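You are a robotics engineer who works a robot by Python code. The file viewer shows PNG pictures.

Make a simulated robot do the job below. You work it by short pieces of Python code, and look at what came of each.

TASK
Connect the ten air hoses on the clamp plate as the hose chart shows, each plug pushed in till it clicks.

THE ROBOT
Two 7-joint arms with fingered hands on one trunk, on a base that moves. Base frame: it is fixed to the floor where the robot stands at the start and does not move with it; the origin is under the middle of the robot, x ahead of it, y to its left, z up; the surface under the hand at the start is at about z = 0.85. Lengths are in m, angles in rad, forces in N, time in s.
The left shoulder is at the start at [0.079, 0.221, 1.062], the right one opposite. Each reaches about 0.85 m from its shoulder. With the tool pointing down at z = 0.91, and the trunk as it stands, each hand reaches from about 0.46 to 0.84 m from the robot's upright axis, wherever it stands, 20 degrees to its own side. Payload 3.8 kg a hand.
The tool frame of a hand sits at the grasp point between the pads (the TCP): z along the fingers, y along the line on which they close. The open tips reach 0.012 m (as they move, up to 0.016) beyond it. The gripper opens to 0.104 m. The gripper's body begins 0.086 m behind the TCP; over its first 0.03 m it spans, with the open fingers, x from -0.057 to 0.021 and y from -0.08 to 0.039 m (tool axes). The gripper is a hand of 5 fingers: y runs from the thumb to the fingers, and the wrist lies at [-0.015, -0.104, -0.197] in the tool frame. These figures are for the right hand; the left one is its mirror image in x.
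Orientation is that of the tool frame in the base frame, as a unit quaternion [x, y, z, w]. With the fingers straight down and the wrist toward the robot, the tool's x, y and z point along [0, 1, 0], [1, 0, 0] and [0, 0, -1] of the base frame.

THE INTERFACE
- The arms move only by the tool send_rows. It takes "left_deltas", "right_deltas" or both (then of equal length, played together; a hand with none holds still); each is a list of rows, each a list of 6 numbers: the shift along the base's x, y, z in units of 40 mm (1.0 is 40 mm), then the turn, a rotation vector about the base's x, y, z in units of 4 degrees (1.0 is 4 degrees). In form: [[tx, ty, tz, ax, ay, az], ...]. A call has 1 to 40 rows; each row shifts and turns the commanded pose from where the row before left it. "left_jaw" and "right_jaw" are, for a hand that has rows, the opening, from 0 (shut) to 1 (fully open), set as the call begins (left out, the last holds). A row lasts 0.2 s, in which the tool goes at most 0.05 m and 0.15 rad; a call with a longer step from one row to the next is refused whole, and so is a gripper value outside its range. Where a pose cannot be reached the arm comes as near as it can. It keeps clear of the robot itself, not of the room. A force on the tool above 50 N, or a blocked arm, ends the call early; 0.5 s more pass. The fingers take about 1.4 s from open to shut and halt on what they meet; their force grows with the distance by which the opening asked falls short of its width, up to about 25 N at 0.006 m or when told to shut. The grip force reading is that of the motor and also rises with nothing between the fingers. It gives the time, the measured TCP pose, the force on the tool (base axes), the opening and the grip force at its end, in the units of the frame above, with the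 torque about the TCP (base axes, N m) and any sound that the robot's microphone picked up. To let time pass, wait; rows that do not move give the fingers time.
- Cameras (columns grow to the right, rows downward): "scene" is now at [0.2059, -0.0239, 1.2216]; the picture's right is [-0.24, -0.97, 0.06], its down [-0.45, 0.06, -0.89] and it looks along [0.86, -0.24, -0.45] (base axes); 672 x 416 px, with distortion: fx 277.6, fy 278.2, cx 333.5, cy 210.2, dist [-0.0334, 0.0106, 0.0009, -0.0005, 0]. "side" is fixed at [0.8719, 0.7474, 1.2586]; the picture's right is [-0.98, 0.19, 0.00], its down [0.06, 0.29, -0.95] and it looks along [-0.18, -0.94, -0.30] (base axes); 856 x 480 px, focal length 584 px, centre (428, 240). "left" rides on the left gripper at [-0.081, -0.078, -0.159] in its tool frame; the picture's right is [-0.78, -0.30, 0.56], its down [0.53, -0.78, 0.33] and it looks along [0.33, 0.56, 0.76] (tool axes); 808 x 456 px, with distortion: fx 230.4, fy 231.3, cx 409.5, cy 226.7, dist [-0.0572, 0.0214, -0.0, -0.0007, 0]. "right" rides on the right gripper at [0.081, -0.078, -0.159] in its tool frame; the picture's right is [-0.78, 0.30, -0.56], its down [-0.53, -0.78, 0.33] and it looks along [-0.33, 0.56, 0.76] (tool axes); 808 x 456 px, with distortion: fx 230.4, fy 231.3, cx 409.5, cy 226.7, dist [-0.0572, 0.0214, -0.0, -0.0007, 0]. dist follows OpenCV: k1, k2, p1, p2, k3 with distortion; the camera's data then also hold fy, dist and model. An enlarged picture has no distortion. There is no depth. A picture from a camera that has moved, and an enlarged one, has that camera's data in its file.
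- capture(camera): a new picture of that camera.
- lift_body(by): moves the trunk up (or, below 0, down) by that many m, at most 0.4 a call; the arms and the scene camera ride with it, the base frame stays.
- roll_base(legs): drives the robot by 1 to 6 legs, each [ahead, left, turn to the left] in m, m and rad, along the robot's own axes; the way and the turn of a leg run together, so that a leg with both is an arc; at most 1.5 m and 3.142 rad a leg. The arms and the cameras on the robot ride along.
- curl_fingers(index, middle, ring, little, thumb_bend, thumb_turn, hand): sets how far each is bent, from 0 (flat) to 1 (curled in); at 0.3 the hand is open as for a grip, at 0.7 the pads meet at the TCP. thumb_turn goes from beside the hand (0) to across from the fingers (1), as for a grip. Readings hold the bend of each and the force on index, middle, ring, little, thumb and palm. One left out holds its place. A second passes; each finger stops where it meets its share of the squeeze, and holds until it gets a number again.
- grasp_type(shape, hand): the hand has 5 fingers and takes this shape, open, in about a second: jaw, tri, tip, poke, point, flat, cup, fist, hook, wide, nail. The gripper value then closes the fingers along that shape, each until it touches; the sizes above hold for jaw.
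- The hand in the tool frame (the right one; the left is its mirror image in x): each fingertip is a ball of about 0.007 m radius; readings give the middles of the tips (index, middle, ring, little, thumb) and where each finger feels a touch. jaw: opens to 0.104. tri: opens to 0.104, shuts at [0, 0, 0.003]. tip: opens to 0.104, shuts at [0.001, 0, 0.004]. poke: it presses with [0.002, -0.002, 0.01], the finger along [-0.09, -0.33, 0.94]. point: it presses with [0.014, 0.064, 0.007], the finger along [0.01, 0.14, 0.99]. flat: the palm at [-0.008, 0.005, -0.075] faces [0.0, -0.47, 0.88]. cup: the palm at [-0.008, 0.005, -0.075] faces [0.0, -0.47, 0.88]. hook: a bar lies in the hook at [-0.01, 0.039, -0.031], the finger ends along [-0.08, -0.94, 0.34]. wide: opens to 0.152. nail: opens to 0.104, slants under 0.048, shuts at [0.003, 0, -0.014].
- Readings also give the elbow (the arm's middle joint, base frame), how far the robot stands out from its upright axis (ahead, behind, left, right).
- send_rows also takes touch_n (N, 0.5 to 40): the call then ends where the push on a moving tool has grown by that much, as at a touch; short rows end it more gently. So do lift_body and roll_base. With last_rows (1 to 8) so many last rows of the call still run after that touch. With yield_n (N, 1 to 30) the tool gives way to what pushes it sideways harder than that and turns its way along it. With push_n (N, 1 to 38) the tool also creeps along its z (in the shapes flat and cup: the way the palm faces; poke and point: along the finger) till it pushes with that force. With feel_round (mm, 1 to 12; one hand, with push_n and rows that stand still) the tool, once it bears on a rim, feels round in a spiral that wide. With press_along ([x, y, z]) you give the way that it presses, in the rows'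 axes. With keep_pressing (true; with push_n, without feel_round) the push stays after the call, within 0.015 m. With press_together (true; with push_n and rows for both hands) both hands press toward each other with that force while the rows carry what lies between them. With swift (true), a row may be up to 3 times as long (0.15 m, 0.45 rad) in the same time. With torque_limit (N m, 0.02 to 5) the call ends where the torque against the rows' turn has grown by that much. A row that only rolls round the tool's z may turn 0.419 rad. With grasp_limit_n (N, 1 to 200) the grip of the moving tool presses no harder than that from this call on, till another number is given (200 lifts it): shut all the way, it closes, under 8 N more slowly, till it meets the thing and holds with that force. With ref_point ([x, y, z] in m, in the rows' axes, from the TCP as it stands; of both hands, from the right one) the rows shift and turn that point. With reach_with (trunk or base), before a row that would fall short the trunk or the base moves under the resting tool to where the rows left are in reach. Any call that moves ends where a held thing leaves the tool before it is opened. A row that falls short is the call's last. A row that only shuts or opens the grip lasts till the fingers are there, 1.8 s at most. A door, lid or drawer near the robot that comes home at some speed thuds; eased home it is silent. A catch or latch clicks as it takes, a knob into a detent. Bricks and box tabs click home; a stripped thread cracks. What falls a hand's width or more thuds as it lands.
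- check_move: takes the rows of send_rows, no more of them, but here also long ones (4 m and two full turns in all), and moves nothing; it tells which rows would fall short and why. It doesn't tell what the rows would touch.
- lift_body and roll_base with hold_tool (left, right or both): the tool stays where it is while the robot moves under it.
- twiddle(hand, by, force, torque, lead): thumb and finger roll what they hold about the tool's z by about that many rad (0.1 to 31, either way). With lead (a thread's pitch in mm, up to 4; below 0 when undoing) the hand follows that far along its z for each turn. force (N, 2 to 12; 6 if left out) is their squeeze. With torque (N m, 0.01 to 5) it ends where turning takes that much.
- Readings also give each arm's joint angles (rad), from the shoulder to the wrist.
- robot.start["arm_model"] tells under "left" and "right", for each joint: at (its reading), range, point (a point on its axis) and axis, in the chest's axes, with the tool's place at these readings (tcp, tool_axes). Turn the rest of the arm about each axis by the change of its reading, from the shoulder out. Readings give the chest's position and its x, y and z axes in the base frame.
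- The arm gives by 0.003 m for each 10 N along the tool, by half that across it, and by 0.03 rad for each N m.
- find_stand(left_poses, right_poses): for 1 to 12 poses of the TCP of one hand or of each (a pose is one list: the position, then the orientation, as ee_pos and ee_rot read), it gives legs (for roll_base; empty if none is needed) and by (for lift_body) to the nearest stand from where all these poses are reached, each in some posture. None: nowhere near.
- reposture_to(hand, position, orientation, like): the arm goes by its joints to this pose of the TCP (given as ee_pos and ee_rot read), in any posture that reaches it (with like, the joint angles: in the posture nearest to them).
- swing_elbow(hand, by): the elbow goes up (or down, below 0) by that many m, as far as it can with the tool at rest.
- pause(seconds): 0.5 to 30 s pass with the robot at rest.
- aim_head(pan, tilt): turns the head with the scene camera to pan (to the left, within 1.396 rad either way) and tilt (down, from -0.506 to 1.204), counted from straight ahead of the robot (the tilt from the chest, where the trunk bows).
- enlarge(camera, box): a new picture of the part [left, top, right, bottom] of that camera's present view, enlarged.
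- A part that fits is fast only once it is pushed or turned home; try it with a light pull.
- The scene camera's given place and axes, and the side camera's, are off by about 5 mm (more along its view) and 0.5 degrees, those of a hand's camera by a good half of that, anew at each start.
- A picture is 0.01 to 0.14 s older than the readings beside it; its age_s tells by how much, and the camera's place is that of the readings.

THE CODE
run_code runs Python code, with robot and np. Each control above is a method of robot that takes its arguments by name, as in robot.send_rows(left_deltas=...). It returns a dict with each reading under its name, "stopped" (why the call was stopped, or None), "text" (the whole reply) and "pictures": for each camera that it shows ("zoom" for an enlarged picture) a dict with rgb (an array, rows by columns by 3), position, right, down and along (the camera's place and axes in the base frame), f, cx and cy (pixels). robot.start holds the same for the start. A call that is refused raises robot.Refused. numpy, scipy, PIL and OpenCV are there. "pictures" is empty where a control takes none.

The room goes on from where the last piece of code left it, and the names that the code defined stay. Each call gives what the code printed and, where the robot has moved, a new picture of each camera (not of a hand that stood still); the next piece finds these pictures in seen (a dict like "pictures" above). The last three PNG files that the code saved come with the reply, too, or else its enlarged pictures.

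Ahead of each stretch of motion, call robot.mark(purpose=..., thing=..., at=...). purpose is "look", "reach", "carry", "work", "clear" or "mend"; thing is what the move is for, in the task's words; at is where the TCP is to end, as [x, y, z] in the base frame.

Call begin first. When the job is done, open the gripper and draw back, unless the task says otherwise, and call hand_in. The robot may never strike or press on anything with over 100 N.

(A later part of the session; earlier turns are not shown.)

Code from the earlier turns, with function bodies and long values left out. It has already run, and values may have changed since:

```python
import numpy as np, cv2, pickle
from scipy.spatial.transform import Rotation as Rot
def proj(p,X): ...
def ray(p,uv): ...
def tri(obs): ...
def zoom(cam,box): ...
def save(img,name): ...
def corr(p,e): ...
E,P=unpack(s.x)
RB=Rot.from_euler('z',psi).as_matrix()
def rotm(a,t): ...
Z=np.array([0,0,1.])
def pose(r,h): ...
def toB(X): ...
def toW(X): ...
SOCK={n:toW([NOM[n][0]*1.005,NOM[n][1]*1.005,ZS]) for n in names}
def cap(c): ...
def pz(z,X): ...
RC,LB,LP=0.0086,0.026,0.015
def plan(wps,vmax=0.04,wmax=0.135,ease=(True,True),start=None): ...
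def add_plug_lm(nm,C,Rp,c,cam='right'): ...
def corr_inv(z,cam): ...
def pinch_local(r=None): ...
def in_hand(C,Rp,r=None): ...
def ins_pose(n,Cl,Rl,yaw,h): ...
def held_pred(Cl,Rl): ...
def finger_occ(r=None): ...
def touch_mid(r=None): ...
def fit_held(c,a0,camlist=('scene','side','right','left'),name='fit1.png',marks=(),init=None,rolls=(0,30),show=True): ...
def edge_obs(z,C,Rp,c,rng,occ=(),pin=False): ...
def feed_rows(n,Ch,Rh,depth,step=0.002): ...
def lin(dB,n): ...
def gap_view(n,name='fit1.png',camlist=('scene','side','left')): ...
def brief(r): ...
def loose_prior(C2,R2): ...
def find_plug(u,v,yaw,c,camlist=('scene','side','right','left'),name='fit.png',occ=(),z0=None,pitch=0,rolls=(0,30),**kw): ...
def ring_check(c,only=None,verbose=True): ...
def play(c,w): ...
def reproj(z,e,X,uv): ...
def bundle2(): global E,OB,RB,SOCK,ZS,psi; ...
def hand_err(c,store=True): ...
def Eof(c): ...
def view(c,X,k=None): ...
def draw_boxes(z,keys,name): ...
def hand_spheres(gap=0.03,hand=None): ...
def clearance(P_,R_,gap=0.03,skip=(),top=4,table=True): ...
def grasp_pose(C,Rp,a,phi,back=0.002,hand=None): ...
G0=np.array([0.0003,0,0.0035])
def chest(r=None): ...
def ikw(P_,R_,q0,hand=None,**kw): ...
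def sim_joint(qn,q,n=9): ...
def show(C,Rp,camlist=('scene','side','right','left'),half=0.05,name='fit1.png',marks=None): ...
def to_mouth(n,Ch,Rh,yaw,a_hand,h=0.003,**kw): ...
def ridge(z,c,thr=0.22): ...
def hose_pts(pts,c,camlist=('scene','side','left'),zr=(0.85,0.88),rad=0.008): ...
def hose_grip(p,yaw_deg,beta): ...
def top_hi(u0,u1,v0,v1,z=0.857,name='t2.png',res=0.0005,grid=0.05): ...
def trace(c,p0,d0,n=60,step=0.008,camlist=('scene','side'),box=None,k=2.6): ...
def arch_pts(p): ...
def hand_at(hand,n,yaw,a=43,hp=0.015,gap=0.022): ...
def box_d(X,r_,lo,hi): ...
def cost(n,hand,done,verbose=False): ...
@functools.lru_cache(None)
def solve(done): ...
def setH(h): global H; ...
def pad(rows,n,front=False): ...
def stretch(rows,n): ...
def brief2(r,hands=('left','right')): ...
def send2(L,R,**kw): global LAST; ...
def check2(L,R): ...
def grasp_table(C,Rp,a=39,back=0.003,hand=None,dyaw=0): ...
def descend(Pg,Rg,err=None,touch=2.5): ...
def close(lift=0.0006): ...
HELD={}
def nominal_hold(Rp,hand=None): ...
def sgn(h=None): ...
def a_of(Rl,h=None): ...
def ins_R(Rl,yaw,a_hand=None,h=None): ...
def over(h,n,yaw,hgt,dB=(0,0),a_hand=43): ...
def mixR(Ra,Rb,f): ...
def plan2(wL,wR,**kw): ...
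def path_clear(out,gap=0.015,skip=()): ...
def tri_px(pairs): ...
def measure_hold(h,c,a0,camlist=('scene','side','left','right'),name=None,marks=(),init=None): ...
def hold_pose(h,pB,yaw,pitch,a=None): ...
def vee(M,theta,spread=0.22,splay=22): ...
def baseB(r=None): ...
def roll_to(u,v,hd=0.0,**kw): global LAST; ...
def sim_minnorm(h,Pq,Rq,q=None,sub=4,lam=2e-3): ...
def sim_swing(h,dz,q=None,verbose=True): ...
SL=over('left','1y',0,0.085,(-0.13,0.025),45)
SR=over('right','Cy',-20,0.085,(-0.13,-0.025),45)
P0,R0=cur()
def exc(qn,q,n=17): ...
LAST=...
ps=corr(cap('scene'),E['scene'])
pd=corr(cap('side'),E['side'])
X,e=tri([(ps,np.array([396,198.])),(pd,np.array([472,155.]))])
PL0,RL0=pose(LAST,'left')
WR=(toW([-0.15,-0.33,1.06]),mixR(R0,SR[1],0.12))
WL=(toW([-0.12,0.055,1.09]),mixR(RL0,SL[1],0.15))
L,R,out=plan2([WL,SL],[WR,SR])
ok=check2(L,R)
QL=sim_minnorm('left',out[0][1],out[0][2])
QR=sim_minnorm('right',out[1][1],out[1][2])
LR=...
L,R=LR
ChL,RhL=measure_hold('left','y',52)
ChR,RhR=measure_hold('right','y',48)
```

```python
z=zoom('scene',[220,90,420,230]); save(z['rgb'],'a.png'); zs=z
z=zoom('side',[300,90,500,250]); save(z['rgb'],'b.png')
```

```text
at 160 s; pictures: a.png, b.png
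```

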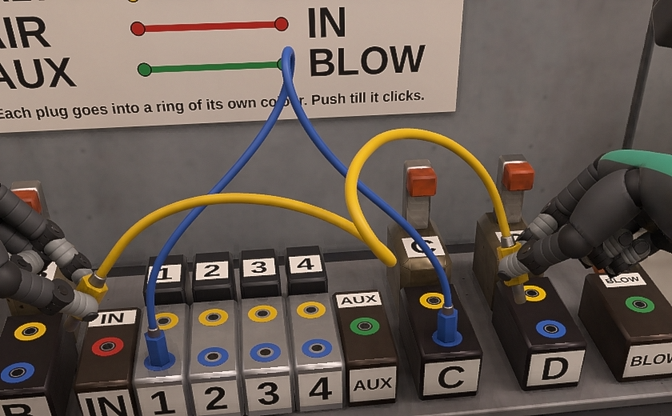

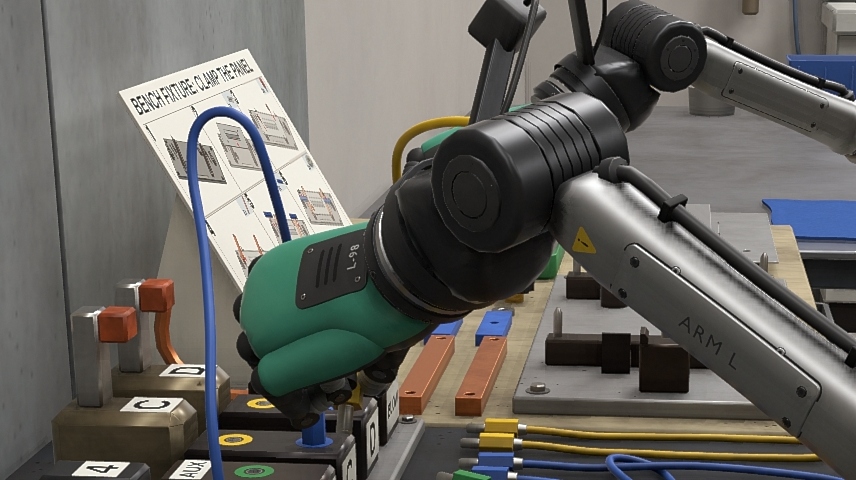

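```python
top_hi(-0.40,-0.06,0.20,0.42,name='t2.png',res=0.0005)
print(G0,LB,LP)
PICS1={c:corr(cap(c),Eof(c)) for c in ('scene','side','left','right')}
```

```text
[0.0003 0.     0.0035] 0.026 0.015
at 160 s; pictures: t2.png
```

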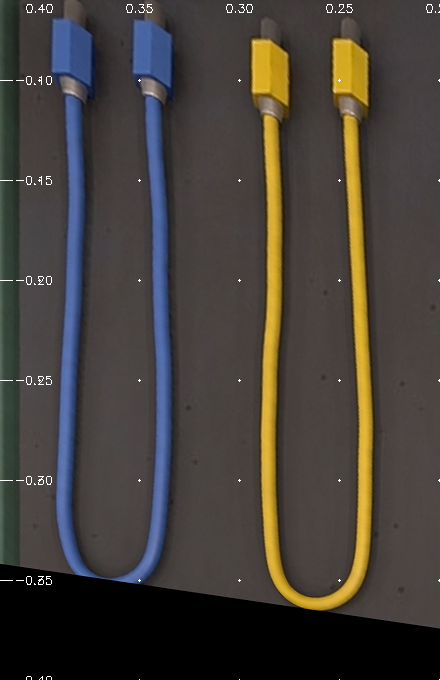

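```python
NR=44; LH=0.526; ds=LH/NR
def rest_theta(rad=0.023):
    # rod frame: z along the hose from the left plug to the right plug; joints 0..NR
    s=np.arange(NR+1)*ds; a,b=LH/2-np.pi*rad/2,LH/2+np.pi*rad/2
    lo=np.clip(s-ds/2,0,LH); hi=np.clip(s+ds/2,0,LH); k=(np.clip(hi,a,b)-np.clip(lo,a,b))/rad
    th=np.zeros((NR+1,3)); th[:,0]=k; return th
TH0=rest_theta(); WJ=np.ones(NR+1); WJ[0]=WJ[-1]=2.0
def rod_fk(th,pA,RA):
    Ms=Rot.from_rotvec(th).as_matrix(); Rs=np.empty((NR+1,3,3)); R_=RA
    for i in range(NR+1): R_=R_@Ms[i]; Rs[i]=R_
    X=np.vstack([pA,pA+np.cumsum(Rs[:NR,:,2]*ds,0)]); return X,Rs
def rod_solve(th,A,B,lg=0.13,gj=0.8,it=60,al=0.35,tol=1e-4,floor=None):
    """A,B=(point,frame) of both ends (frame z along the hose, x = normal of the U's plane); lg=(EI/w)^(1/3)"""
    th=th.copy(); K=np.array([1,1,gj])[None]*WJ[:,None]/ds; w=ds/lg**3
    for k in range(it):
        X,Rs=rod_fk(th,*A); mid=(X[1:]+X[:-1])/2; F=np.zeros((NR,3)); F[:,2]=-w
        if floor is not None: F[:,2]+=np.minimum(np.maximum(floor-mid[:,2],0)*w/0.002,5*w)
        Fc=np.vstack([np.cumsum(F[::-1],0)[::-1],np.zeros(3)]); Mc=np.vstack([np.cumsum(np.cross(mid,F)[::-1],0)[::-1],np.zeros(3)])
        tau=Mc-np.cross(X,Fc)
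        Rm=Rs@Rot.from_rotvec(-th/2).as_matrix()
        g=K*(th-TH0)-np.einsum('ij,ijk->ik',tau,Rm)
        ax=Rm.transpose(0,2,1).reshape(-1,3); arm=np.repeat(X[-1]-X,3,0); J=np.r_[np.cross(ax,arm).T,ax.T]
        c=np.r_[X[-1]-B[0],Rot.from_matrix(Rs[-1]@B[1].T).as_rotvec()]
        Ki=1/K.ravel(); S=(J*Ki)@J.T; lam=-np.linalg.solve(S,(J*Ki)@g.ravel())
        d1=-Ki*(g.ravel()+J.T@lam); d2=-Ki*(J.T@np.linalg.solve(S,c))
        n1=np.abs(d1).sum(); n2=np.abs(d2).sum(); th+=(d1*min(al,0.6/(n1+1e-9))+d2*min(1,0.8/(n2+1e-9))).reshape(-1,3)
        if n1+n2<tol: break
    X,Rs=rod_fk(th,*A); mom=K*(th-TH0)
    return th,X,dict(mA=Rs[0]@mom[0],mB=Rs[-1]@mom[-1],E=0.5*(K*(th-TH0)**2).sum()+w*mid[:,2].sum(),res=n1+n2)
def end_frames(CL,dL,upL,CR,dR,upR):
    # d: pin direction, up: the side of the plug that faced up on the table (left plug first, legs uncrossed)
    def fr(z,up): x=up-z*(up@z); x/=np.linalg.norm(x); return np.c_[x,np.cross(z,x),z]
    return (CL-dL*LB/2,fr(-dL,upL)),(CR-dR*LB/2,fr(dR,upR))
A,B=end_frames(np.array([-.099,.285,0]),np.array([1.,0,0]),Z,np.array([-.099,.239,0]),np.array([1.,0,0]),Z)
X,Rs=rod_fk(TH0,*A); print(X[[0,NR//2,-1]].round(3),B[0])
def hand_end(h,P_,R_,hold=None):
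    Cl,Rl=hold or HELD[h]; d=R_@Rl[:,2]; left=sgn(h)*R_[:,1]; return P_+R_@Cl,d,np.cross(d,left)
def ends_of(TL,TR,hl=None,hr=None): return end_frames(*hand_end('left',*TL,hl),*hand_end('right',*TR,hr))
def rod_follow(th,seq,**kw):
    out=[]
    for A,B in seq:
        th,X,info=rod_solve(th,A,B,**kw); out.append((th,X,info))
    return out
def interp_ends(E0,E1,n):
    return [tuple((a[0]+(b[0]-a[0])*f,mixR(a[1],b[1],f)) for a,b in zip(E0,E1)) for f in np.linspace(0,1,n+1)[1:]]
def draw_rods(pics,Xs,name,cols=((255,0,255),(0,255,255),(255,255,255),(255,80,0))):
    tiles=[]
    for p in pics:
        im=np.ascontiguousarray(p['rgb'].copy())
        for X,col in zip(Xs,cols):
            ok=(X-p['position'])@p['along']>0.35*np.linalg.norm(X-p['position'],axis=1)
            for q in proj(p,X[ok]) if ok.any() else []: cv2.circle(im,(int(round(q[0])),int(round(q[1]))),2,col,-1)
        tiles.append(cv2.resize(im,(int(im.shape[1]*420/im.shape[0]),420)))
    rowsI=[np.hstack(tiles[i:i+2]) for i in range(0,len(tiles),2)]; W_=max(r_.shape[1] for r_ in rowsI)
    save(np.vstack([np.pad(r_,((0,0),(0,W_-r_.shape[1]),(0,0))) for r_ in rowsI]),name)
import time; t0=time.time()
M0=toW([-.12,-.06,1.03]); eu,ev=RB[:,0],RB[:,1]
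E0=end_frames(M0+ev*.023,eu,Z,M0-ev*.023,eu,Z); Enow=ends_of(pose(LAST,'left'),pose(LAST,'right'))
Xs=[]
for lg in (0.10,0.13,0.17):
    o=rod_follow(TH0,[E0]+interp_ends(E0,Enow,8),lg=lg,it=80); Xs.append(o[-1][1]); print(lg,toB(o[-1][1][NR//2]),o[-1][2],time.time()-t0)
zs=corr(zs,E['scene'])
draw_rods([zs,PICS1['side'],PICS1['left'],PICS1['right']],Xs,'a.png')
```

```text
[[-0.112  0.285  0.   ]
 [-0.362  0.262  0.   ]
 [-0.112  0.238  0.   ]] [-0.112  0.239  0.   ]
0.1 [-0.0908 -0.0813  0.8958] {'mA': array([ 22.3162, -12.8267,  -0.1024]), 'mB': array([ 27.5296, -12.3778, -10.3967]), 'E': np.float64(582.5966815073148), 'res': np.float64(0.0016024995112600593)} 0.5489823818206787
0.13 [-0.2226 -0.0867  1.1235] {'mA': array([ 5.1856, -5.6112, -5.0081]), 'mB': array([11.5297,  6.3482, -9.2067]), 'E': np.float64(286.5063052329369), 'res': np.float64(8.935243018603554e-05)} 0.9763970375061035
0.17 [-0.1119 -0.0677  1.24  ] {'mA': array([ 2.7801,  1.7938, -2.8517]), 'mB': array([ 6.0995,  1.3399, -8.9172]), 'E': np.float64(136.74650246673465), 'res': np.float64(9.237772580213889e-05)} 1.4359121322631836
at 160 s; pictures: a.png
```

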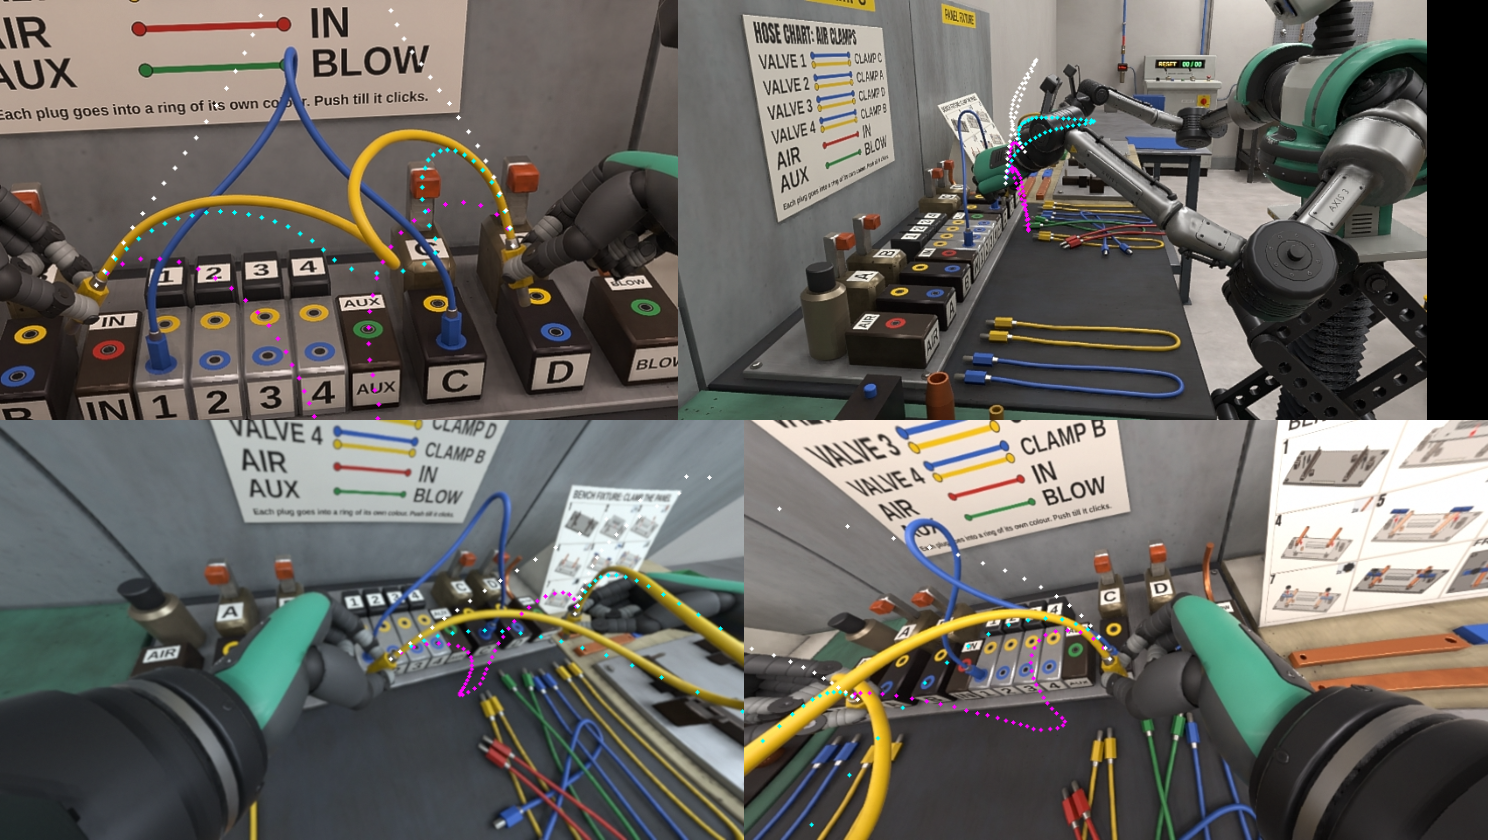

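```python
from scipy.optimize import least_squares
obs=[(zs,[(103,273),(125,235),(160,212),(200,202),(240,199),(290,208),(330,224),(360,243),(392,261),(370,238),(353,200),(360,160),(385,138),(410,133),(450,146),(480,178),(500,220)]),
(PICS1['left'],[(430,255),(470,225),(520,212),(560,213),(620,228),(680,258),(740,285),(800,298),(628,205),(645,175),(670,160),(700,175),(740,210),(800,255)]),
(PICS1['right'],[(385,245),(350,219),(300,208),(240,215),(180,238),(120,272),(60,315),(5,358),(125,295),(143,330),(149,370),(141,415),(122,452)])]
def rays_of(obs): return [(p['position'],ray(p,np.array(q,float))[0]) for p,qs in obs for q in qs]
def ray_res(RY,X):
    t=np.linspace(0,NR,400); Xd=np.array([np.interp(t,np.arange(NR+1),X[:,k]) for k in range(3)]).T
    return np.array([np.linalg.norm(np.cross(Xd-o,d),axis=1).min() for o,d in RY])
RY=rays_of(obs)
def rolled(E_,ra,rb): return ((E_[0][0],E_[0][1]@rotm(Z,ra)),(E_[1][0],E_[1][1]@rotm(Z,rb)))
th13=rod_follow(TH0,[E0]+interp_ends(E0,Enow,8),lg=0.13,it=80)[-1][0]
cache={'th':th13}
def fres(p):
    th,X,info=rod_solve(cache['th'],*rolled(Enow,p[2],p[3]),lg=p[0],gj=p[1],it=400,tol=1e-6,al=0.4); cache['X']=X; cache['t2']=th; cache['info']=info
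    return np.r_[ray_res(RY,X)*1000,(p[1]-0.8)/0.3]
s=least_squares(fres,[0.13,0.8,0,0],x_scale=[0.01,0.2,0.3,0.3],diff_step=None,max_nfev=25,jac=lambda p:np.array([(fres(p+e)-fres(p-e))/(2*e.sum()) for e in np.diag([5e-4,0.01,0.01,0.01])]).T)
r_=fres(s.x); print(s.x,np.degrees(s.x[2:]),r_.round(1),cache['info']); print(toB(cache['X'])[::4])
draw_rods([zs,PICS1['side'],PICS1['left'],PICS1['right']],[cache['X']],'a.png')
```

```text
[0.306  1.1361 1.6897 1.8281] [ 96.8109 104.7436] [ 1.2  1.9  1.5  5.9  6.   2.   3.3  3.8  2.1  7.1 19.  21.7 12.1  3.6  2.1  3.2  2.4  0.6  4.4  3.7  1.3  3.3  8.7  8.3  2.1  2.3  6.6  0.9  2.7  1.8  1.8
  3.7  6.   3.7  2.5  9.3 15.5 10.3  7.5  5.3  0.5  6.9  8.8  7.2  1.1] {'mA': array([  3.3645,   2.0631, -10.6136]), 'mB': array([  5.2647,   2.3853, -13.8007]), 'E': np.float64(66.36019151221329), 'res': np.float64(9.264796203565537e-07)}
[[-0.0752  0.0801  1.0352]
 [-0.0792  0.0501  1.0721]
 [-0.0952  0.016   1.1011]
 [-0.124  -0.0176  1.1187]
 [-0.1622 -0.0454  1.125 ]
 [-0.2033 -0.0692  1.1229]
 [-0.1883 -0.1059  1.115 ]
 [-0.1415 -0.1019  1.1228]
 [-0.0956 -0.1131  1.1261]
 [-0.0614 -0.1425  1.1131]
 [-0.0524 -0.1752  1.0807]
 [-0.0681 -0.1907  1.0391]]
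at 160 s; pictures: a.png
```

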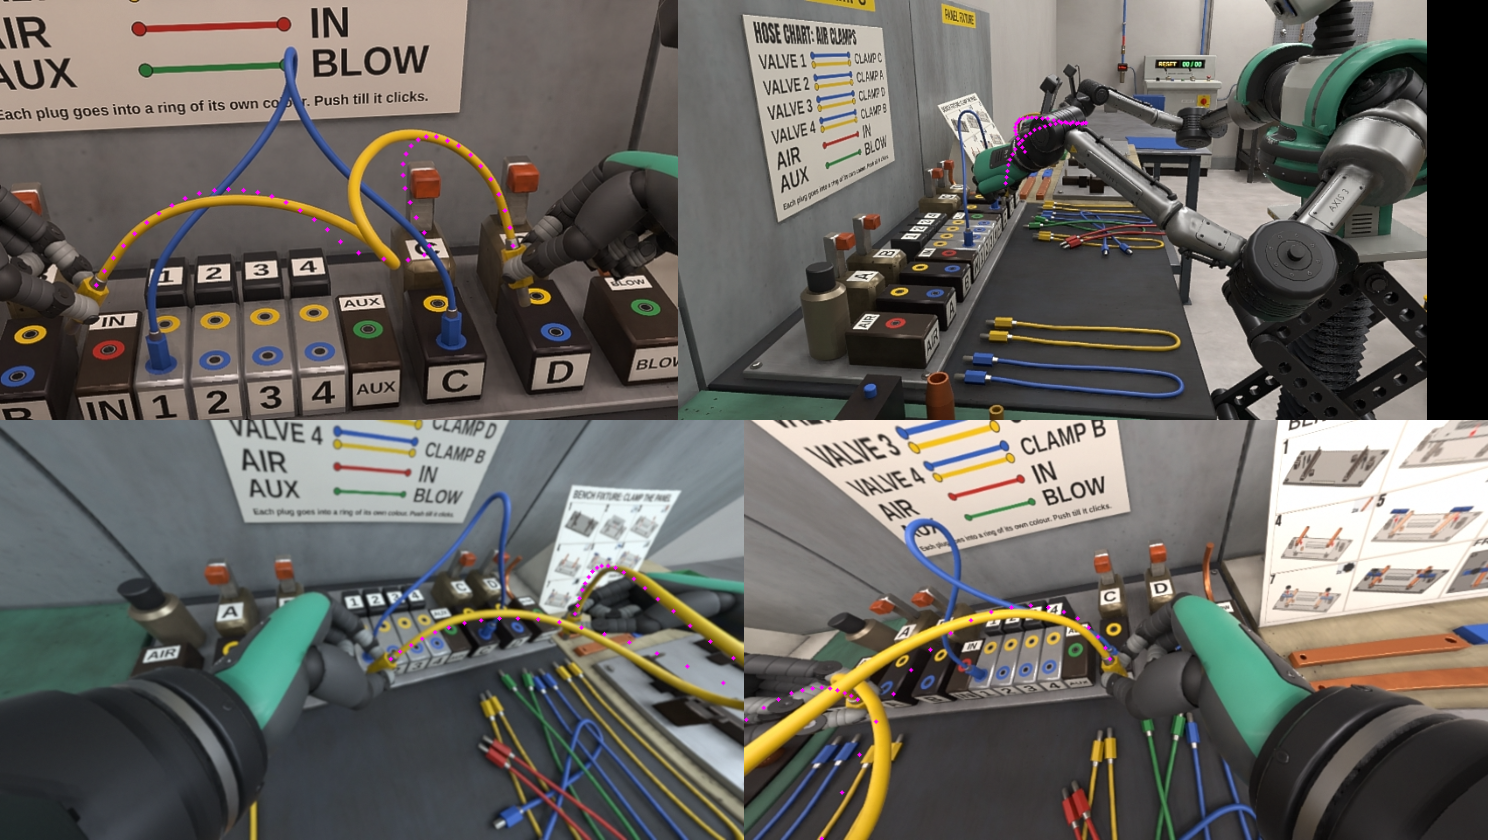

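```python
zd=corr(z,E['side'])
obsB=[(zs,[(153,325),(151,290),(158,260),(178,228),(210,195),(245,160),(272,120),(287,85),(293,60),(288,50),(284,62),(292,95),(312,135),(345,172),(385,205),(420,238),(440,275),(447,305)]),
(zd,[(213,440),(210,350),(210,280),(200,210),(192,155),(200,122),(220,111),(245,122),(262,150),(275,195),(285,235)]),
(PICS1['right'],[(240,265),(220,240),(222,210),(230,170),(228,135),(210,114),(188,113),(181,130),(195,158),(230,180),(280,198)]),
(PICS1['left'],[(415,220),(450,180),(490,140),(520,100),(540,82),(551,95),(547,130),(545,180),(543,200)])]
RYB=rays_of(obsB)
def sock_ends(nl,nr): return end_frames(SOCK[nl]+Z*LB/2,-Z,eu,SOCK[nr]+Z*LB/2,-Z,eu)
Mb=(SOCK['1b']+SOCK['Cb'])/2+Z*LB/2; Eb0=end_frames(Mb+ev*.023,-Z,eu,Mb-ev*.023,-Z,eu); Eb=sock_ends('1b','Cb')
thb=rod_follow(TH0,interp_ends(Eb0,Eb,5),lg=0.2,it=60)[-1][0]; out=[]
t0=time.time()
for ra in range(-180,181,60):
    th=thb
    for k in (0.25,.5,.75,1): th,X,info=rod_solve(th,*rolled(Eb,np.radians(ra)*k,0),lg=0.2,it=25,al=0.5)
    row=[]
    for sg in (-1,1):
        t2=th
        for rb in (0,60,120,180):
            for k in (30,0): t2,X,info=rod_solve(t2,*rolled(Eb,np.radians(ra),sg*np.radians(max(rb-k,0))),lg=0.2,it=40,al=0.5)
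            out.append((round(np.sqrt((ray_res(RYB,X)**2).mean())*1000,1),ra,sg*rb,t2))
out.sort(key=lambda o:o[0]); print([o[:3] for o in out[:10]],time.time()-t0); outB=out
```

```text
[(np.float64(5.0), -180, 120), (np.float64(8.5), 120, -180), (np.float64(8.7), -120, 120), (np.float64(9.9), -120, 60), (np.float64(11.1), -180, 60), (np.float64(12.5), -60, 60), (np.float64(12.7), 120, -120), (np.float64(12.9), 60, -120), (np.float64(12.9), 60, -180), (np.float64(13.0), -120, 0)] 3.3203580379486084
at 160 s; pictures: none, as the robot has not moved
```

```python
def fit_rod(RY_,E_,th0,p0,fix=None,nfev=15):
    ca={'th':th0}
    def f(p):
        th,X,info=rod_solve(ca['th'],*rolled(E_,p[2],p[3]),lg=p[0],gj=p[1],it=150,tol=1e-6,al=0.6); ca['X']=X; ca['t2']=th; ca['info']=info
        pr=[(p[1]-0.8)/0.3,(p[0]-0.2)/0.05] if fix is None else [(p[1]-fix[1])/0.003,(p[0]-fix[0])/0.0005]
        return np.r_[ray_res(RY_,X)*1000,pr]
    def jac(p):
        f0=f(p); ca['th']=ca['t2']; return np.array([(f(p+e)-f0)/e.sum() for e in np.diag([1e-3,0.01,0.02,0.02])]).T
    s=least_squares(f,p0,x_scale=[0.02,0.2,0.3,0.3],max_nfev=nfev,jac=jac,bounds=([.08,.1,-9,-9],[.6,3,9,9])); r_=f(s.x)
    print('lg %.3f gj %.2f rolls'%tuple(s.x[:2]),np.degrees(s.x[2:]).round(0),'rms %.2f'%np.sqrt((r_[:-2]**2).mean()),'mA',(ca['info']['mA']@RB).round(1),'mB',(ca['info']['mB']@RB).round(1)); return s.x,ca['t2'],ca['X']
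t0=time.time(); fits=[]
for o in outB[:3]:
    fits.append(fit_rod(RYB,Eb,o[3],[0.2,0.8,np.radians(o[1]),np.radians(o[2])])); print(time.time()-t0)
draw_rods([zs,zd,PICS1['left'],PICS1['right']],[fits[0][2]],'a.png')
```

```text
lg 0.131 gj 0.72 rolls [-141.  136.] rms 3.53 mA [12.1  2.4  1.5] mB [11.6  0.3 -1.7]
6.8286292552948
lg 0.182 gj 0.84 rolls [ 127. -171.] rms 8.38 mA [12.  -0.6 -1.2] mB [12.9 -1.4  2.8]
8.501544713973999
lg 0.131 gj 0.81 rolls [-136.  131.] rms 3.57 mA [12.2  2.4  1.4] mB [11.7  0.3 -1.7]
13.228643417358398
at 160 s; pictures: a.png
```

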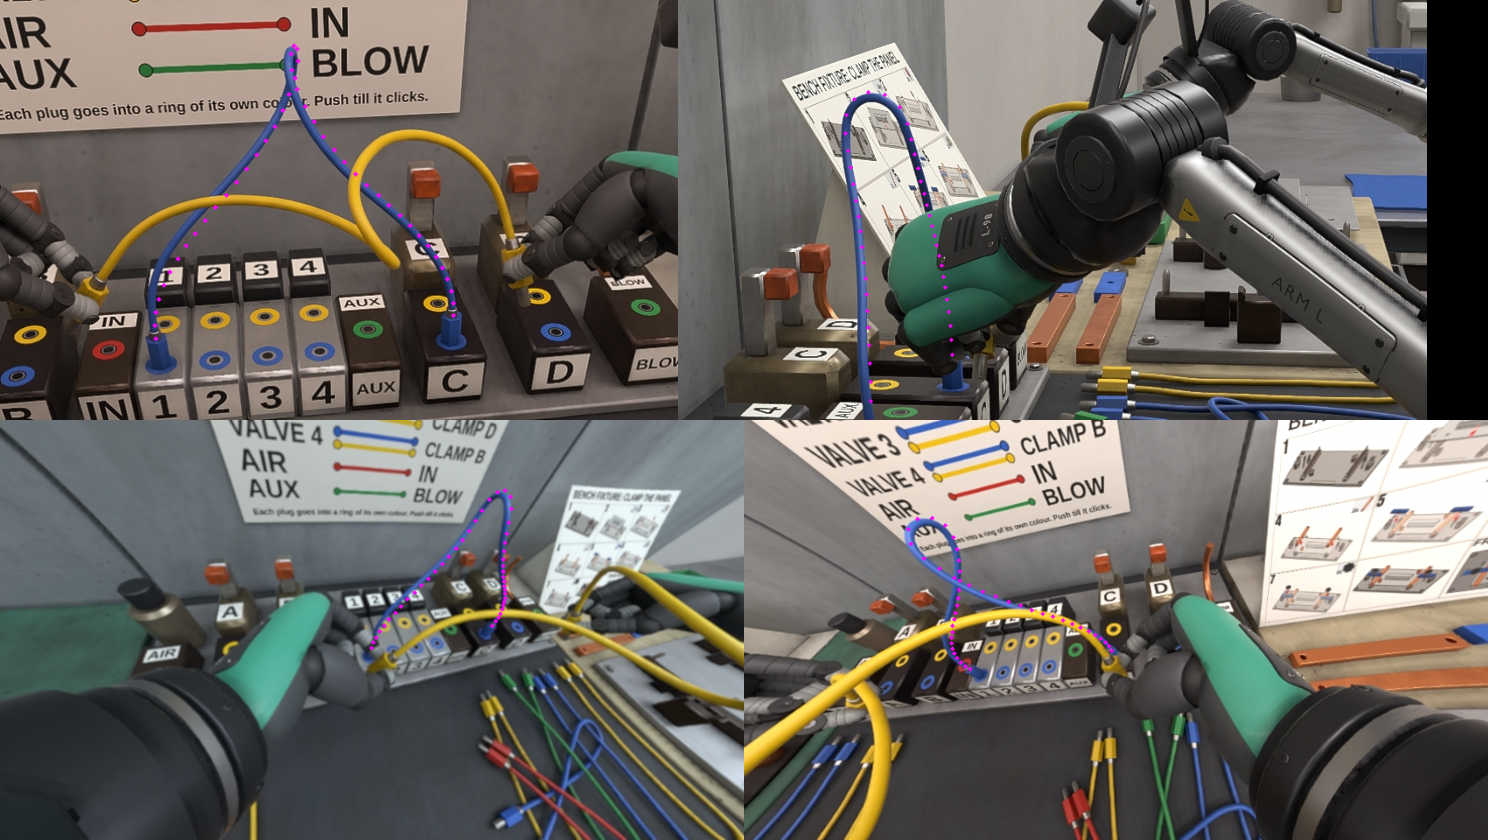

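```python
t0=time.time(); out=[]
for ra in range(-240,241,60):
    th=th13
    for k in np.linspace(0,1,6)[1:]: th,X,info=rod_solve(th,*rolled(Enow,np.radians(ra)*k,0),lg=0.135,it=25,al=0.5)
    for sg in (-1,1):
        t2=th
        for rb in (0,60,120,180,240):
            for k in (30,0): t2,X,info=rod_solve(t2,*rolled(Enow,np.radians(ra),sg*np.radians(max(rb-k,0))),lg=0.135,it=50,al=0.6)
            out.append((round(np.sqrt((ray_res(RY,X)**2).mean())*1000,1),ra,sg*rb,t2))
out.sort(key=lambda o:o[0]); print([o[:3] for o in out[:10]],time.time()-t0); outY=out; fy=[]
for o in outY[:4]:
    fy.append(fit_rod(RY,Enow,o[3],[0.135,0.8,np.radians(o[1]),np.radians(o[2])])); i_=rod_solve(fy[-1][1],*rolled(Enow,*fy[-1][0][2:]),lg=fy[-1][0][0],gj=fy[-1][0][1],it=1)[2]
    print('   axial',(i_['mA']@Enow[0][1][:,2]).round(1),(i_['mB']@Enow[1][1][:,2]).round(1))
draw_rods([zs,zd,PICS1['left'],PICS1['right']],[fy[0][2],fy[1][2]],'a.png')
```

```text
[(np.float64(7.1), -240, 240), (np.float64(7.1), 120, -120), (np.float64(8.8), -180, 180), (np.float64(8.8), 180, -180), (np.float64(9.8), -60, 60), (np.float64(11.8), -120, 120), (np.float64(11.8), 240, -240), (np.float64(14.0), 120, -60), (np.float64(14.4), 60, -60), (np.float64(14.6), 60, 0)] 6.938819885253906
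lg 0.134 gj 0.81 rolls [-209.  196.] rms 4.03 mA [10.5 -0.6 -3. ] mB [11.3  7.5 -7.6]
   axial -1.9 0.5
lg 0.134 gj 0.79 rolls [ 152. -164.] rms 4.03 mA [10.5 -0.6 -3. ] mB [11.3  7.5 -7.6]
   axial -1.9 0.5
lg 0.139 gj 0.76 rolls [-194.  210.] rms 3.82 mA [10.1  0.  -3.2] mB [10.9  7.2 -8.1]
   axial -2.4 1.2
lg 0.139 gj 0.83 rolls [ 160. -151.] rms 3.81 mA [10.1 -0.  -3.1] mB [10.9  7.1 -8.1]
   axial -2.4 1.2
at 160 s; pictures: a.png
```

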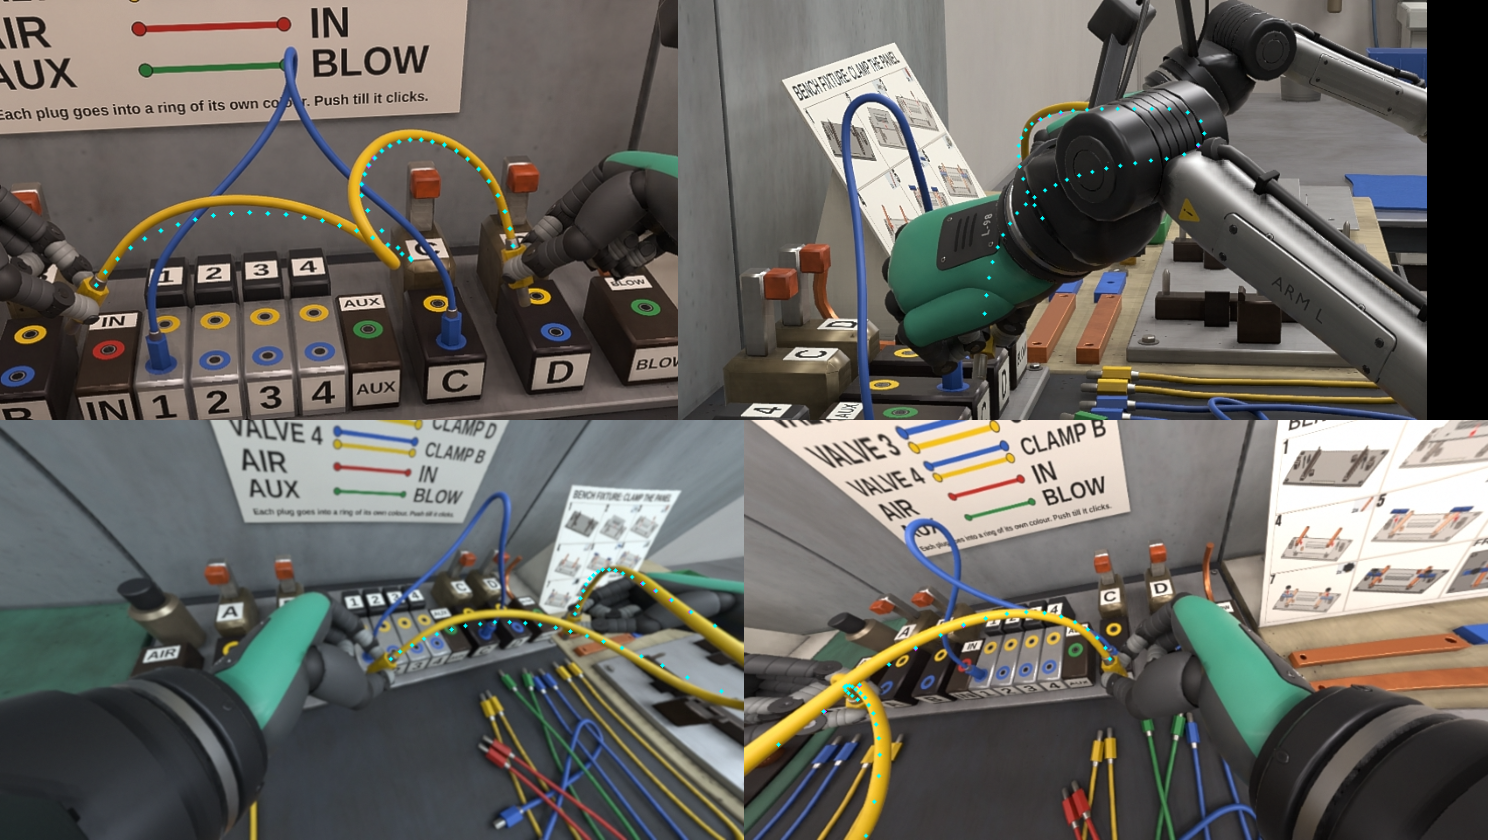

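```python
tiles=[]
for h,Ch in (('left',ChL),('right',ChR)):
    row=[]
    for k in ('scene','left','right'):
        zv=view(k,Ch); c0=pz(zv,Ch)[0]; size=440; kk=size/(2*0.04*zv['f']/np.linalg.norm(Ch-zv['position']))
        M=np.array([[kk,0,size/2-kk*c0[0]],[0,kk,size/2-kk*c0[1]]]); im=cv2.warpAffine(zv['rgb'],M,(size,size),flags=cv2.INTER_CUBIC); im=np.ascontiguousarray((255*(im/255.)**0.7).astype(np.uint8))
        for dvec,col in ((Z,(255,255,255)),(eu,(255,0,0)),(ev,(0,255,0))):
            q=pz(zv,np.array([Ch,Ch+dvec*0.03])); q=(np.c_[q,np.ones(2)]@M.T).astype(int); cv2.line(im,tuple(q[0]),tuple(q[1]),col,1)
        row.append(im)
    tiles.append(np.hstack(row))
save(np.vstack(tiles),'a.png')
print([l for l in LAST['text'].split('\n') if 'touch' in l or 'fingertips' in l or 'bend' in l])
```

```text
['left_bend: [0.67, 1.0, 1.0, 1.0, 0.65, 1.0]', 'left_fingertips: [[-0.0012, 0.0114, 0.003], [0.0085, -0.0031, -0.0593], [0.0248, -0.0038, -0.0661], [0.0378, -0.0047, -0.0709], [-0.0013, -0.0121, 0.0016]]', 'left_touch: [[-0.0007, 0.0067, 0.0028], -, -, -, [-0.0017, -0.007, 0.0017]]', 'right_bend: [0.7, 1.0, 1.0, 1.0, 0.67, 0.97]', 'right_fingertips: [[0.0003, 0.0089, 0.0022], [-0.0072, -0.0018, -0.0574], [-0.025, -0.0046, -0.0647], [-0.0361, -0.0053, -0.07], [0.0089, -0.0076, 0.0012]]', 'right_touch: [[0.0019, 0.0076, 0.0021], -, -, -, [0.0082, -0.0065, 0.0001]]']
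at 160 s; pictures: a.png
```

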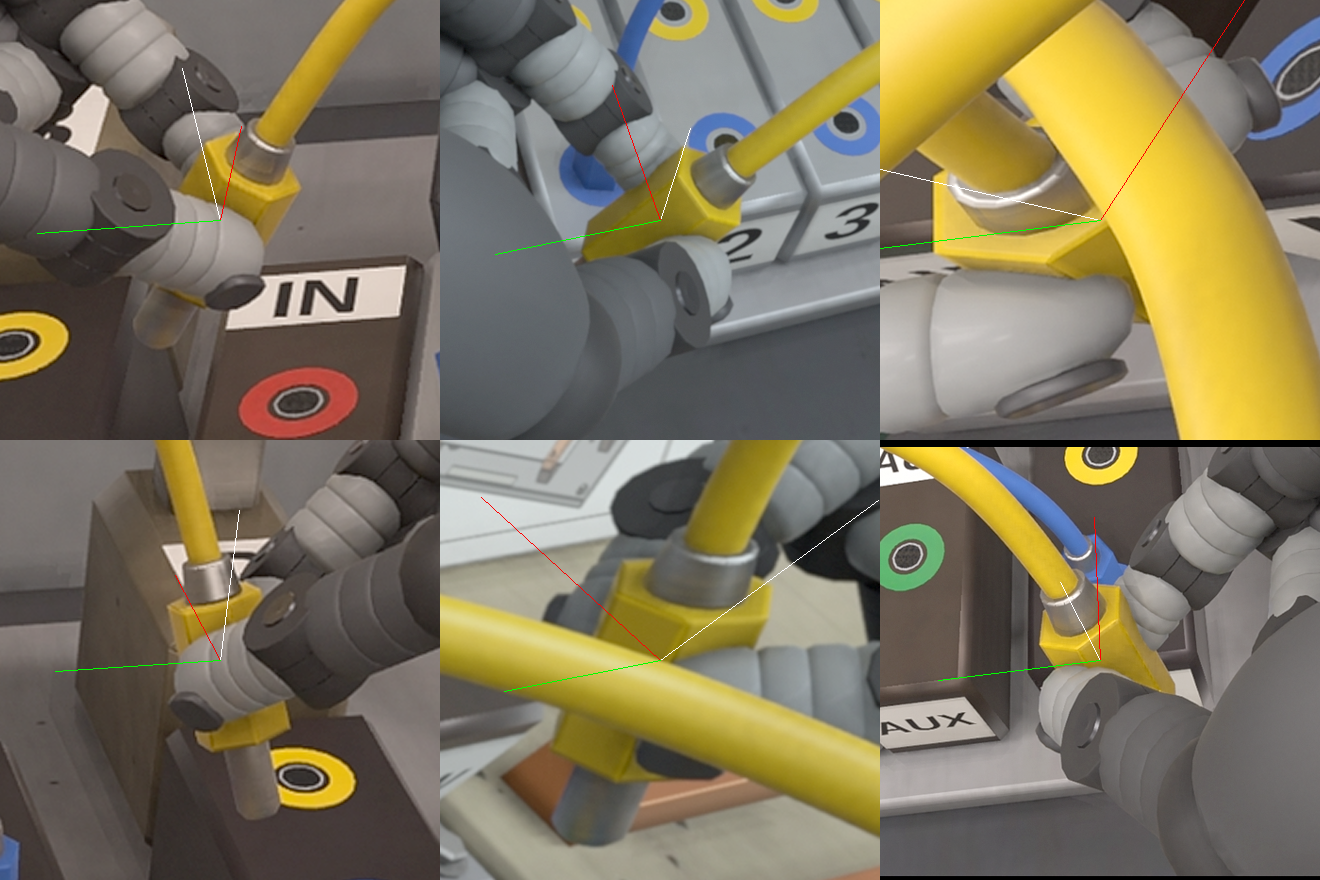

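```python
def align(R_,z):
    v=np.cross(R_[:,2],z); s=np.linalg.norm(v)
    return R_ if s<1e-9 else Rot.from_rotvec(v/s*np.arctan2(s,R_[:,2]@z)).as_matrix()@R_
def rod_free(st,CL,dL,CR,dR,lg=0.137,gj=0.8,it=60,al=0.5,tol=2e-4,floor=None):
    """st=(th,RA): hose with freely swivelling ends; C,d = plug centre and pin direction"""
    th,RA=st; th=th.copy(); RA=align(RA,-dL); pA=CL-dL*LB/2; pB=CR-dR*LB/2
    K=np.array([1,1,gj])[None]*WJ[:,None]/ds; K[0,2]=1.0; w=ds/lg**3; N=np.linalg.svd(dR[None])[2][1:]
    for k in range(it):
        X,Rs=rod_fk(th,pA,RA); mid=(X[1:]+X[:-1])/2; F=np.zeros((NR,3)); F[:,2]=-w
        if floor is not None: F[:,2]+=np.minimum(np.maximum(floor-mid[:,2],0)*w/0.01,5*w)
        Fc=np.vstack([np.cumsum(F[::-1],0)[::-1],np.zeros(3)]); Mc=np.vstack([np.cumsum(np.cross(mid,F)[::-1],0)[::-1],np.zeros(3)])
        tau=Mc-np.cross(X,Fc); Rm=Rs@Rot.from_rotvec(-th/2).as_matrix()
        g=K*(th-TH0)-np.einsum('ij,ijk->ik',tau,Rm)
        ax=Rm.transpose(0,2,1).reshape(-1,3).copy(); ax[2]=RA[:,2]; g[0,2]=-tau[0]@RA[:,2]
        arm=np.repeat(X[-1]-X,3,0); J=np.r_[np.cross(ax,arm).T,N@ax.T]
        e=np.cross(dR,Rs[-1][:,2]); s_=np.linalg.norm(e); e=e/max(s_,1e-9)*np.arctan2(s_,dR@Rs[-1][:,2]); c=np.r_[X[-1]-pB,N@e]
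        Ki=1/K.ravel(); Ki[2]=0.25; S=(J*Ki)@J.T; lam=-np.linalg.solve(S,(J*Ki)@g.ravel())
        d1=-Ki*(g.ravel()+J.T@lam); d2=-Ki*(J.T@np.linalg.solve(S,c))
        n1=np.abs(d1).sum(); n2=np.abs(d2).sum(); d=(d1*min(al,0.6/(n1+1e-9))+d2*min(1,0.8/(n2+1e-9))).reshape(-1,3)
        RA=RA@rotm(Z,d[0,2]); d[0,2]=0; th+=d
        if n1+n2<tol: break
    X,Rs=rod_fk(th,pA,RA); mom=K*(th-TH0)
    return (th,RA),X,dict(mL=Rs[0]@mom[0],mR=-Rs[-1]@mom[-1],E=0.5*(K*(th-TH0)**2).sum()+w*(mid[:,2]-(pA[2]+pB[2])/2).sum(),res=n1+n2)
p=fy[2][0]; stY=(fy[2][1],rolled(Enow,p[2],p[3])[0][1])
stY,X,info=rod_free(stY,ChL,RhL[:,2],ChR,RhR[:,2],it=400); print(np.sqrt((ray_res(RY,X)**2).mean()),toB(X[NR//2]),info['mL']@RB,info['mR']@RB,info['res'])
for lg in (.13,.14,.15,.16):
    s_,X2,i2=rod_free(stY,ChL,RhL[:,2],ChR,RhR[:,2],it=400,lg=lg); print(lg,np.sqrt((ray_res(RY,X2)**2).mean()),toB(X2[NR//2]))
p=fits[0][0]; stB=(fits[0][1],rolled(Eb,p[2],p[3])[0][1])
for lg in (.13,.14,.15,.16):
    s_,X2,i2=rod_free(stB,SOCK['1b']+Z*LB/2,-Z,SOCK['Cb']+Z*LB/2,-Z,it=400,lg=lg); print('blue',lg,np.sqrt((ray_res(RYB,X2)**2).mean()),toB(X2[NR//2]),i2['mL']@RB)
draw_rods([zs,zd,PICS1['left'],PICS1['right']],[X,X2],'a.png')
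```

```text
0.05609014163442237 [ 0.1168 -0.0484  1.0757] [9.3141 9.9249 6.6163] [-8.3751  8.1775  4.0079] 0.001138373717911541
0.13 0.053085225664858265 [ 0.109  -0.0537  1.0243]
0.14 0.05698061289910902 [ 0.1152 -0.0469  1.0979]
0.15 0.05873602278570744 [ 0.0929 -0.0453  1.1616]
0.16 0.05898669509932985 [ 0.0638 -0.0469  1.199 ]
blue 0.13 0.02964047009645169 [ 0.1185 -0.0545  1.1195] [9.1243 5.8614 0.0165]
blue 0.14 0.014766542819231112 [ 0.0001 -0.0545  1.1627] [8.7952 0.0573 0.0151]
blue 0.15 0.01483487860879933 [ 0.     -0.0545  1.1627] [8.8038 0.0544 0.0151]
blue 0.16 0.014883937569029062 [ 0.     -0.0545  1.1627] [8.8115 0.0542 0.0151]
at 160 s; pictures: a.png
```

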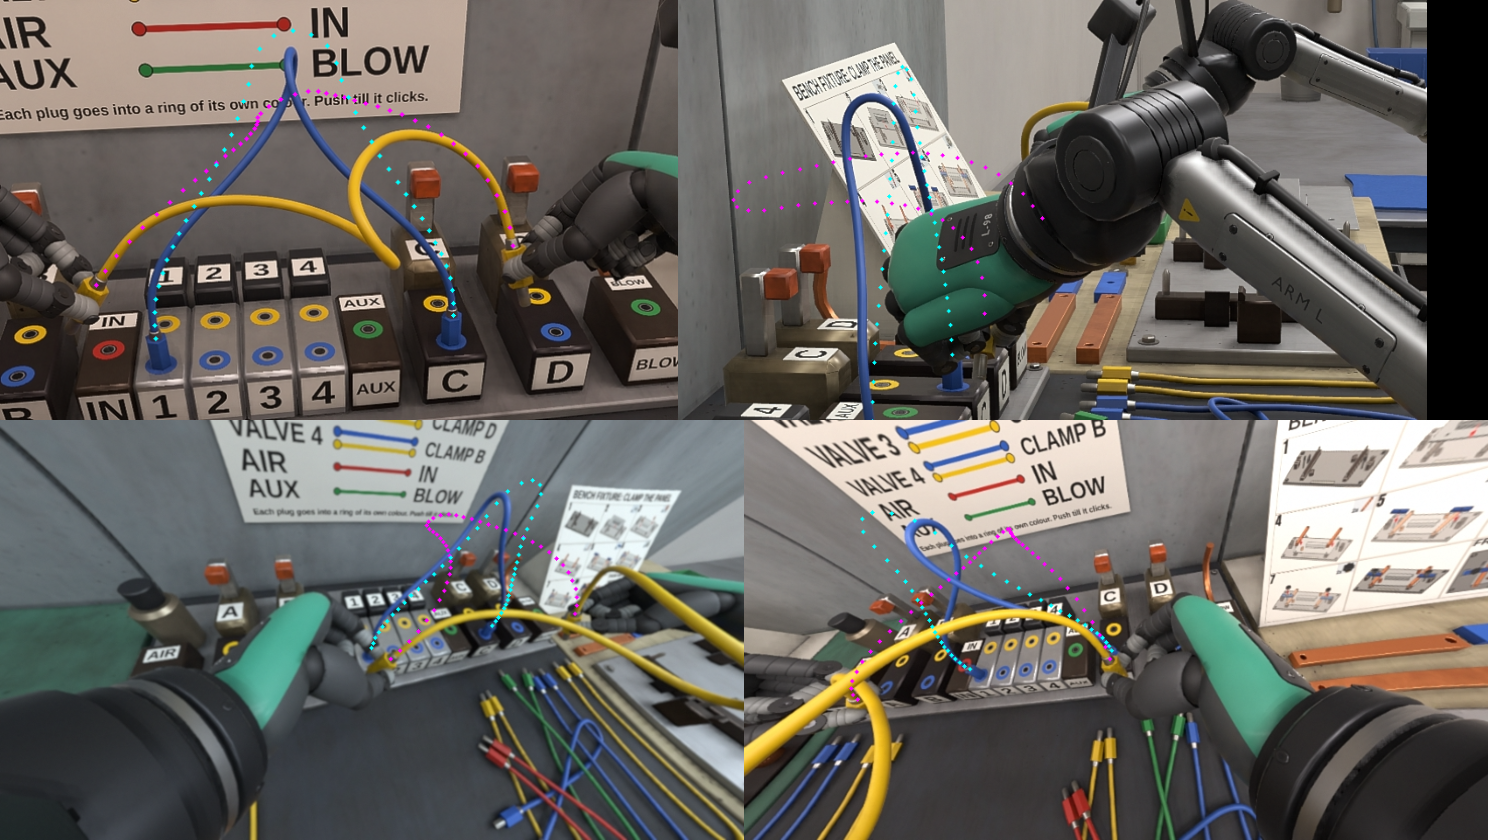

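```python
LG=0.137
def ramp(th,E_a,E_b,n=8,it=60,**kw):
    for A,B in interp_ends(E_a,E_b,n): th,X,info=rod_solve(th,A,B,lg=LG,it=it,al=0.6,**kw)
    th,X,info=rod_solve(th,A,B,lg=LG,it=250,al=0.6,**kw); return th,X,info
def desc(X,info):
    b=toB(X); m=b[NR//2]; t=b[NR//2+1]-b[NR//2-1]; t/=np.linalg.norm(t)
    return 'U %s dir %s zmax %.3f mA %s mB %s'%(m.round(3),t.round(1),b[:,2].max(),(info['mA']@RB).round(1),(info['mB']@RB).round(1))
th=fits[0][1]; pr=fits[0][0][2:]; Ea=rolled(Eb,*pr)
for k in (30,60,90):
    Ec=rolled(Eb,pr[0]+np.radians(k),pr[1]+np.radians(k)); th,X,info=ramp(th,Ea,Ec,3); Ea=Ec; print('blue + mean twist',k,desc(X,info))
th=thb; Ea=Eb
for k in (0,30,60,90):
    Ec=rolled(Eb,np.radians(k),np.radians(k)); th,X,info=ramp(th,Ea,Ec,3); Ea=Ec; print('unflipped, mean twist',k,desc(X,info))
pY=fy[3][0][2:]; thY=fy[3][1]
def endsY(TL,TR,hl=None,hr=None): return rolled(ends_of(TL,TR,hl,hr),*pY)
TLn,TRn=pose(LAST,'left'),pose(LAST,'right'); EY=endsY(TLn,TRn); thY,X,info=ramp(thY,EY,EY,1); print('now',desc(X,info))
for yl,yr in ((0,-20),(-30,-30),(-60,-60),(-90,-90)):
    TL=over('left','1y',yl,0.085,(-0.13,0.0),60); TR=over('right','Cy',yr,0.085,(-0.13,0.0),50)
    th,X,info=ramp(thY,EY,endsY(TL,TR)); print(yl,yr,desc(X,info))
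```

```text
blue + mean twist 30 U [-0.089 -0.048  1.12 ] dir [-0.7  0.3 -0.6] zmax 1.125 mA [11.2 -2.3  1.3] mB [13.4  4.5 -1.9]
blue + mean twist 60 U [-0.131 -0.044  1.076] dir [-0.3  0.3 -0.9] zmax 1.089 mA [11.  -4.5  0.3] mB [14.5  5.7 -2.4]
blue + mean twist 90 U [-0.147 -0.043  1.035] dir [ 0.   0.4 -0.9] zmax 1.056 mA [11.1 -5.7 -0.9] mB [15.3  5.9 -2.9]
unflipped, mean twist 0 U [ 0.    -0.054  1.163] dir [ 0. -1.  0.] zmax 1.163 mA [ 8.8  0.  -0. ] mB [ 8.8 -0.  -0. ]
unflipped, mean twist 30 U [-0.087 -0.055  1.14 ] dir [-0. -1. -0.] zmax 1.140 mA [ 9.  -3.5 -0.8] mB [ 9.   3.5 -0.8]
unflipped, mean twist 60 U [-0.13  -0.055  1.106] dir [-0. -1. -0.] zmax 1.106 mA [ 9.3 -5.3 -1.9] mB [ 9.4  5.3 -1.9]
unflipped, mean twist 90 U [-0.153 -0.054  1.074] dir [-0. -1. -0.] zmax 1.074 mA [ 9.7 -6.3 -3.2] mB [ 9.7  6.3 -3.1]
now U [-0.194 -0.09   1.11 ] dir [-0.1  0.6  0.8] zmax 1.130 mA [10.4 -0.3 -3.1] mB [11.1  7.4 -8.1]
0 -20 U [-0.237 -0.077  1.095] dir [-0.2  0.7  0.7] zmax 1.123 mA [12.1 -5.7 -4.8] mB [ 9.9  7.8 -4.1]
-30 -30 U [-0.221 -0.063  1.081] dir [-0.2  0.8  0.5] zmax 1.116 mA [12.1 -5.9 -7. ] mB [11.1  6.  -4.6]
-60 -60 U [-0.193 -0.056  1.05 ] dir [-0.2  0.9  0.4] zmax 1.109 mA [13.  -4.8 -8. ] mB [12.3  4.4 -5.6]
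-90 -90 U [ 0.053 -0.057  1.   ] dir [-0.5  0.8 -0.3] zmax 1.091 mA [14.3  5.9 -0.7] mB [17.4 -6.5  1.5]
at 160 s; pictures: none, as the robot has not moved
```

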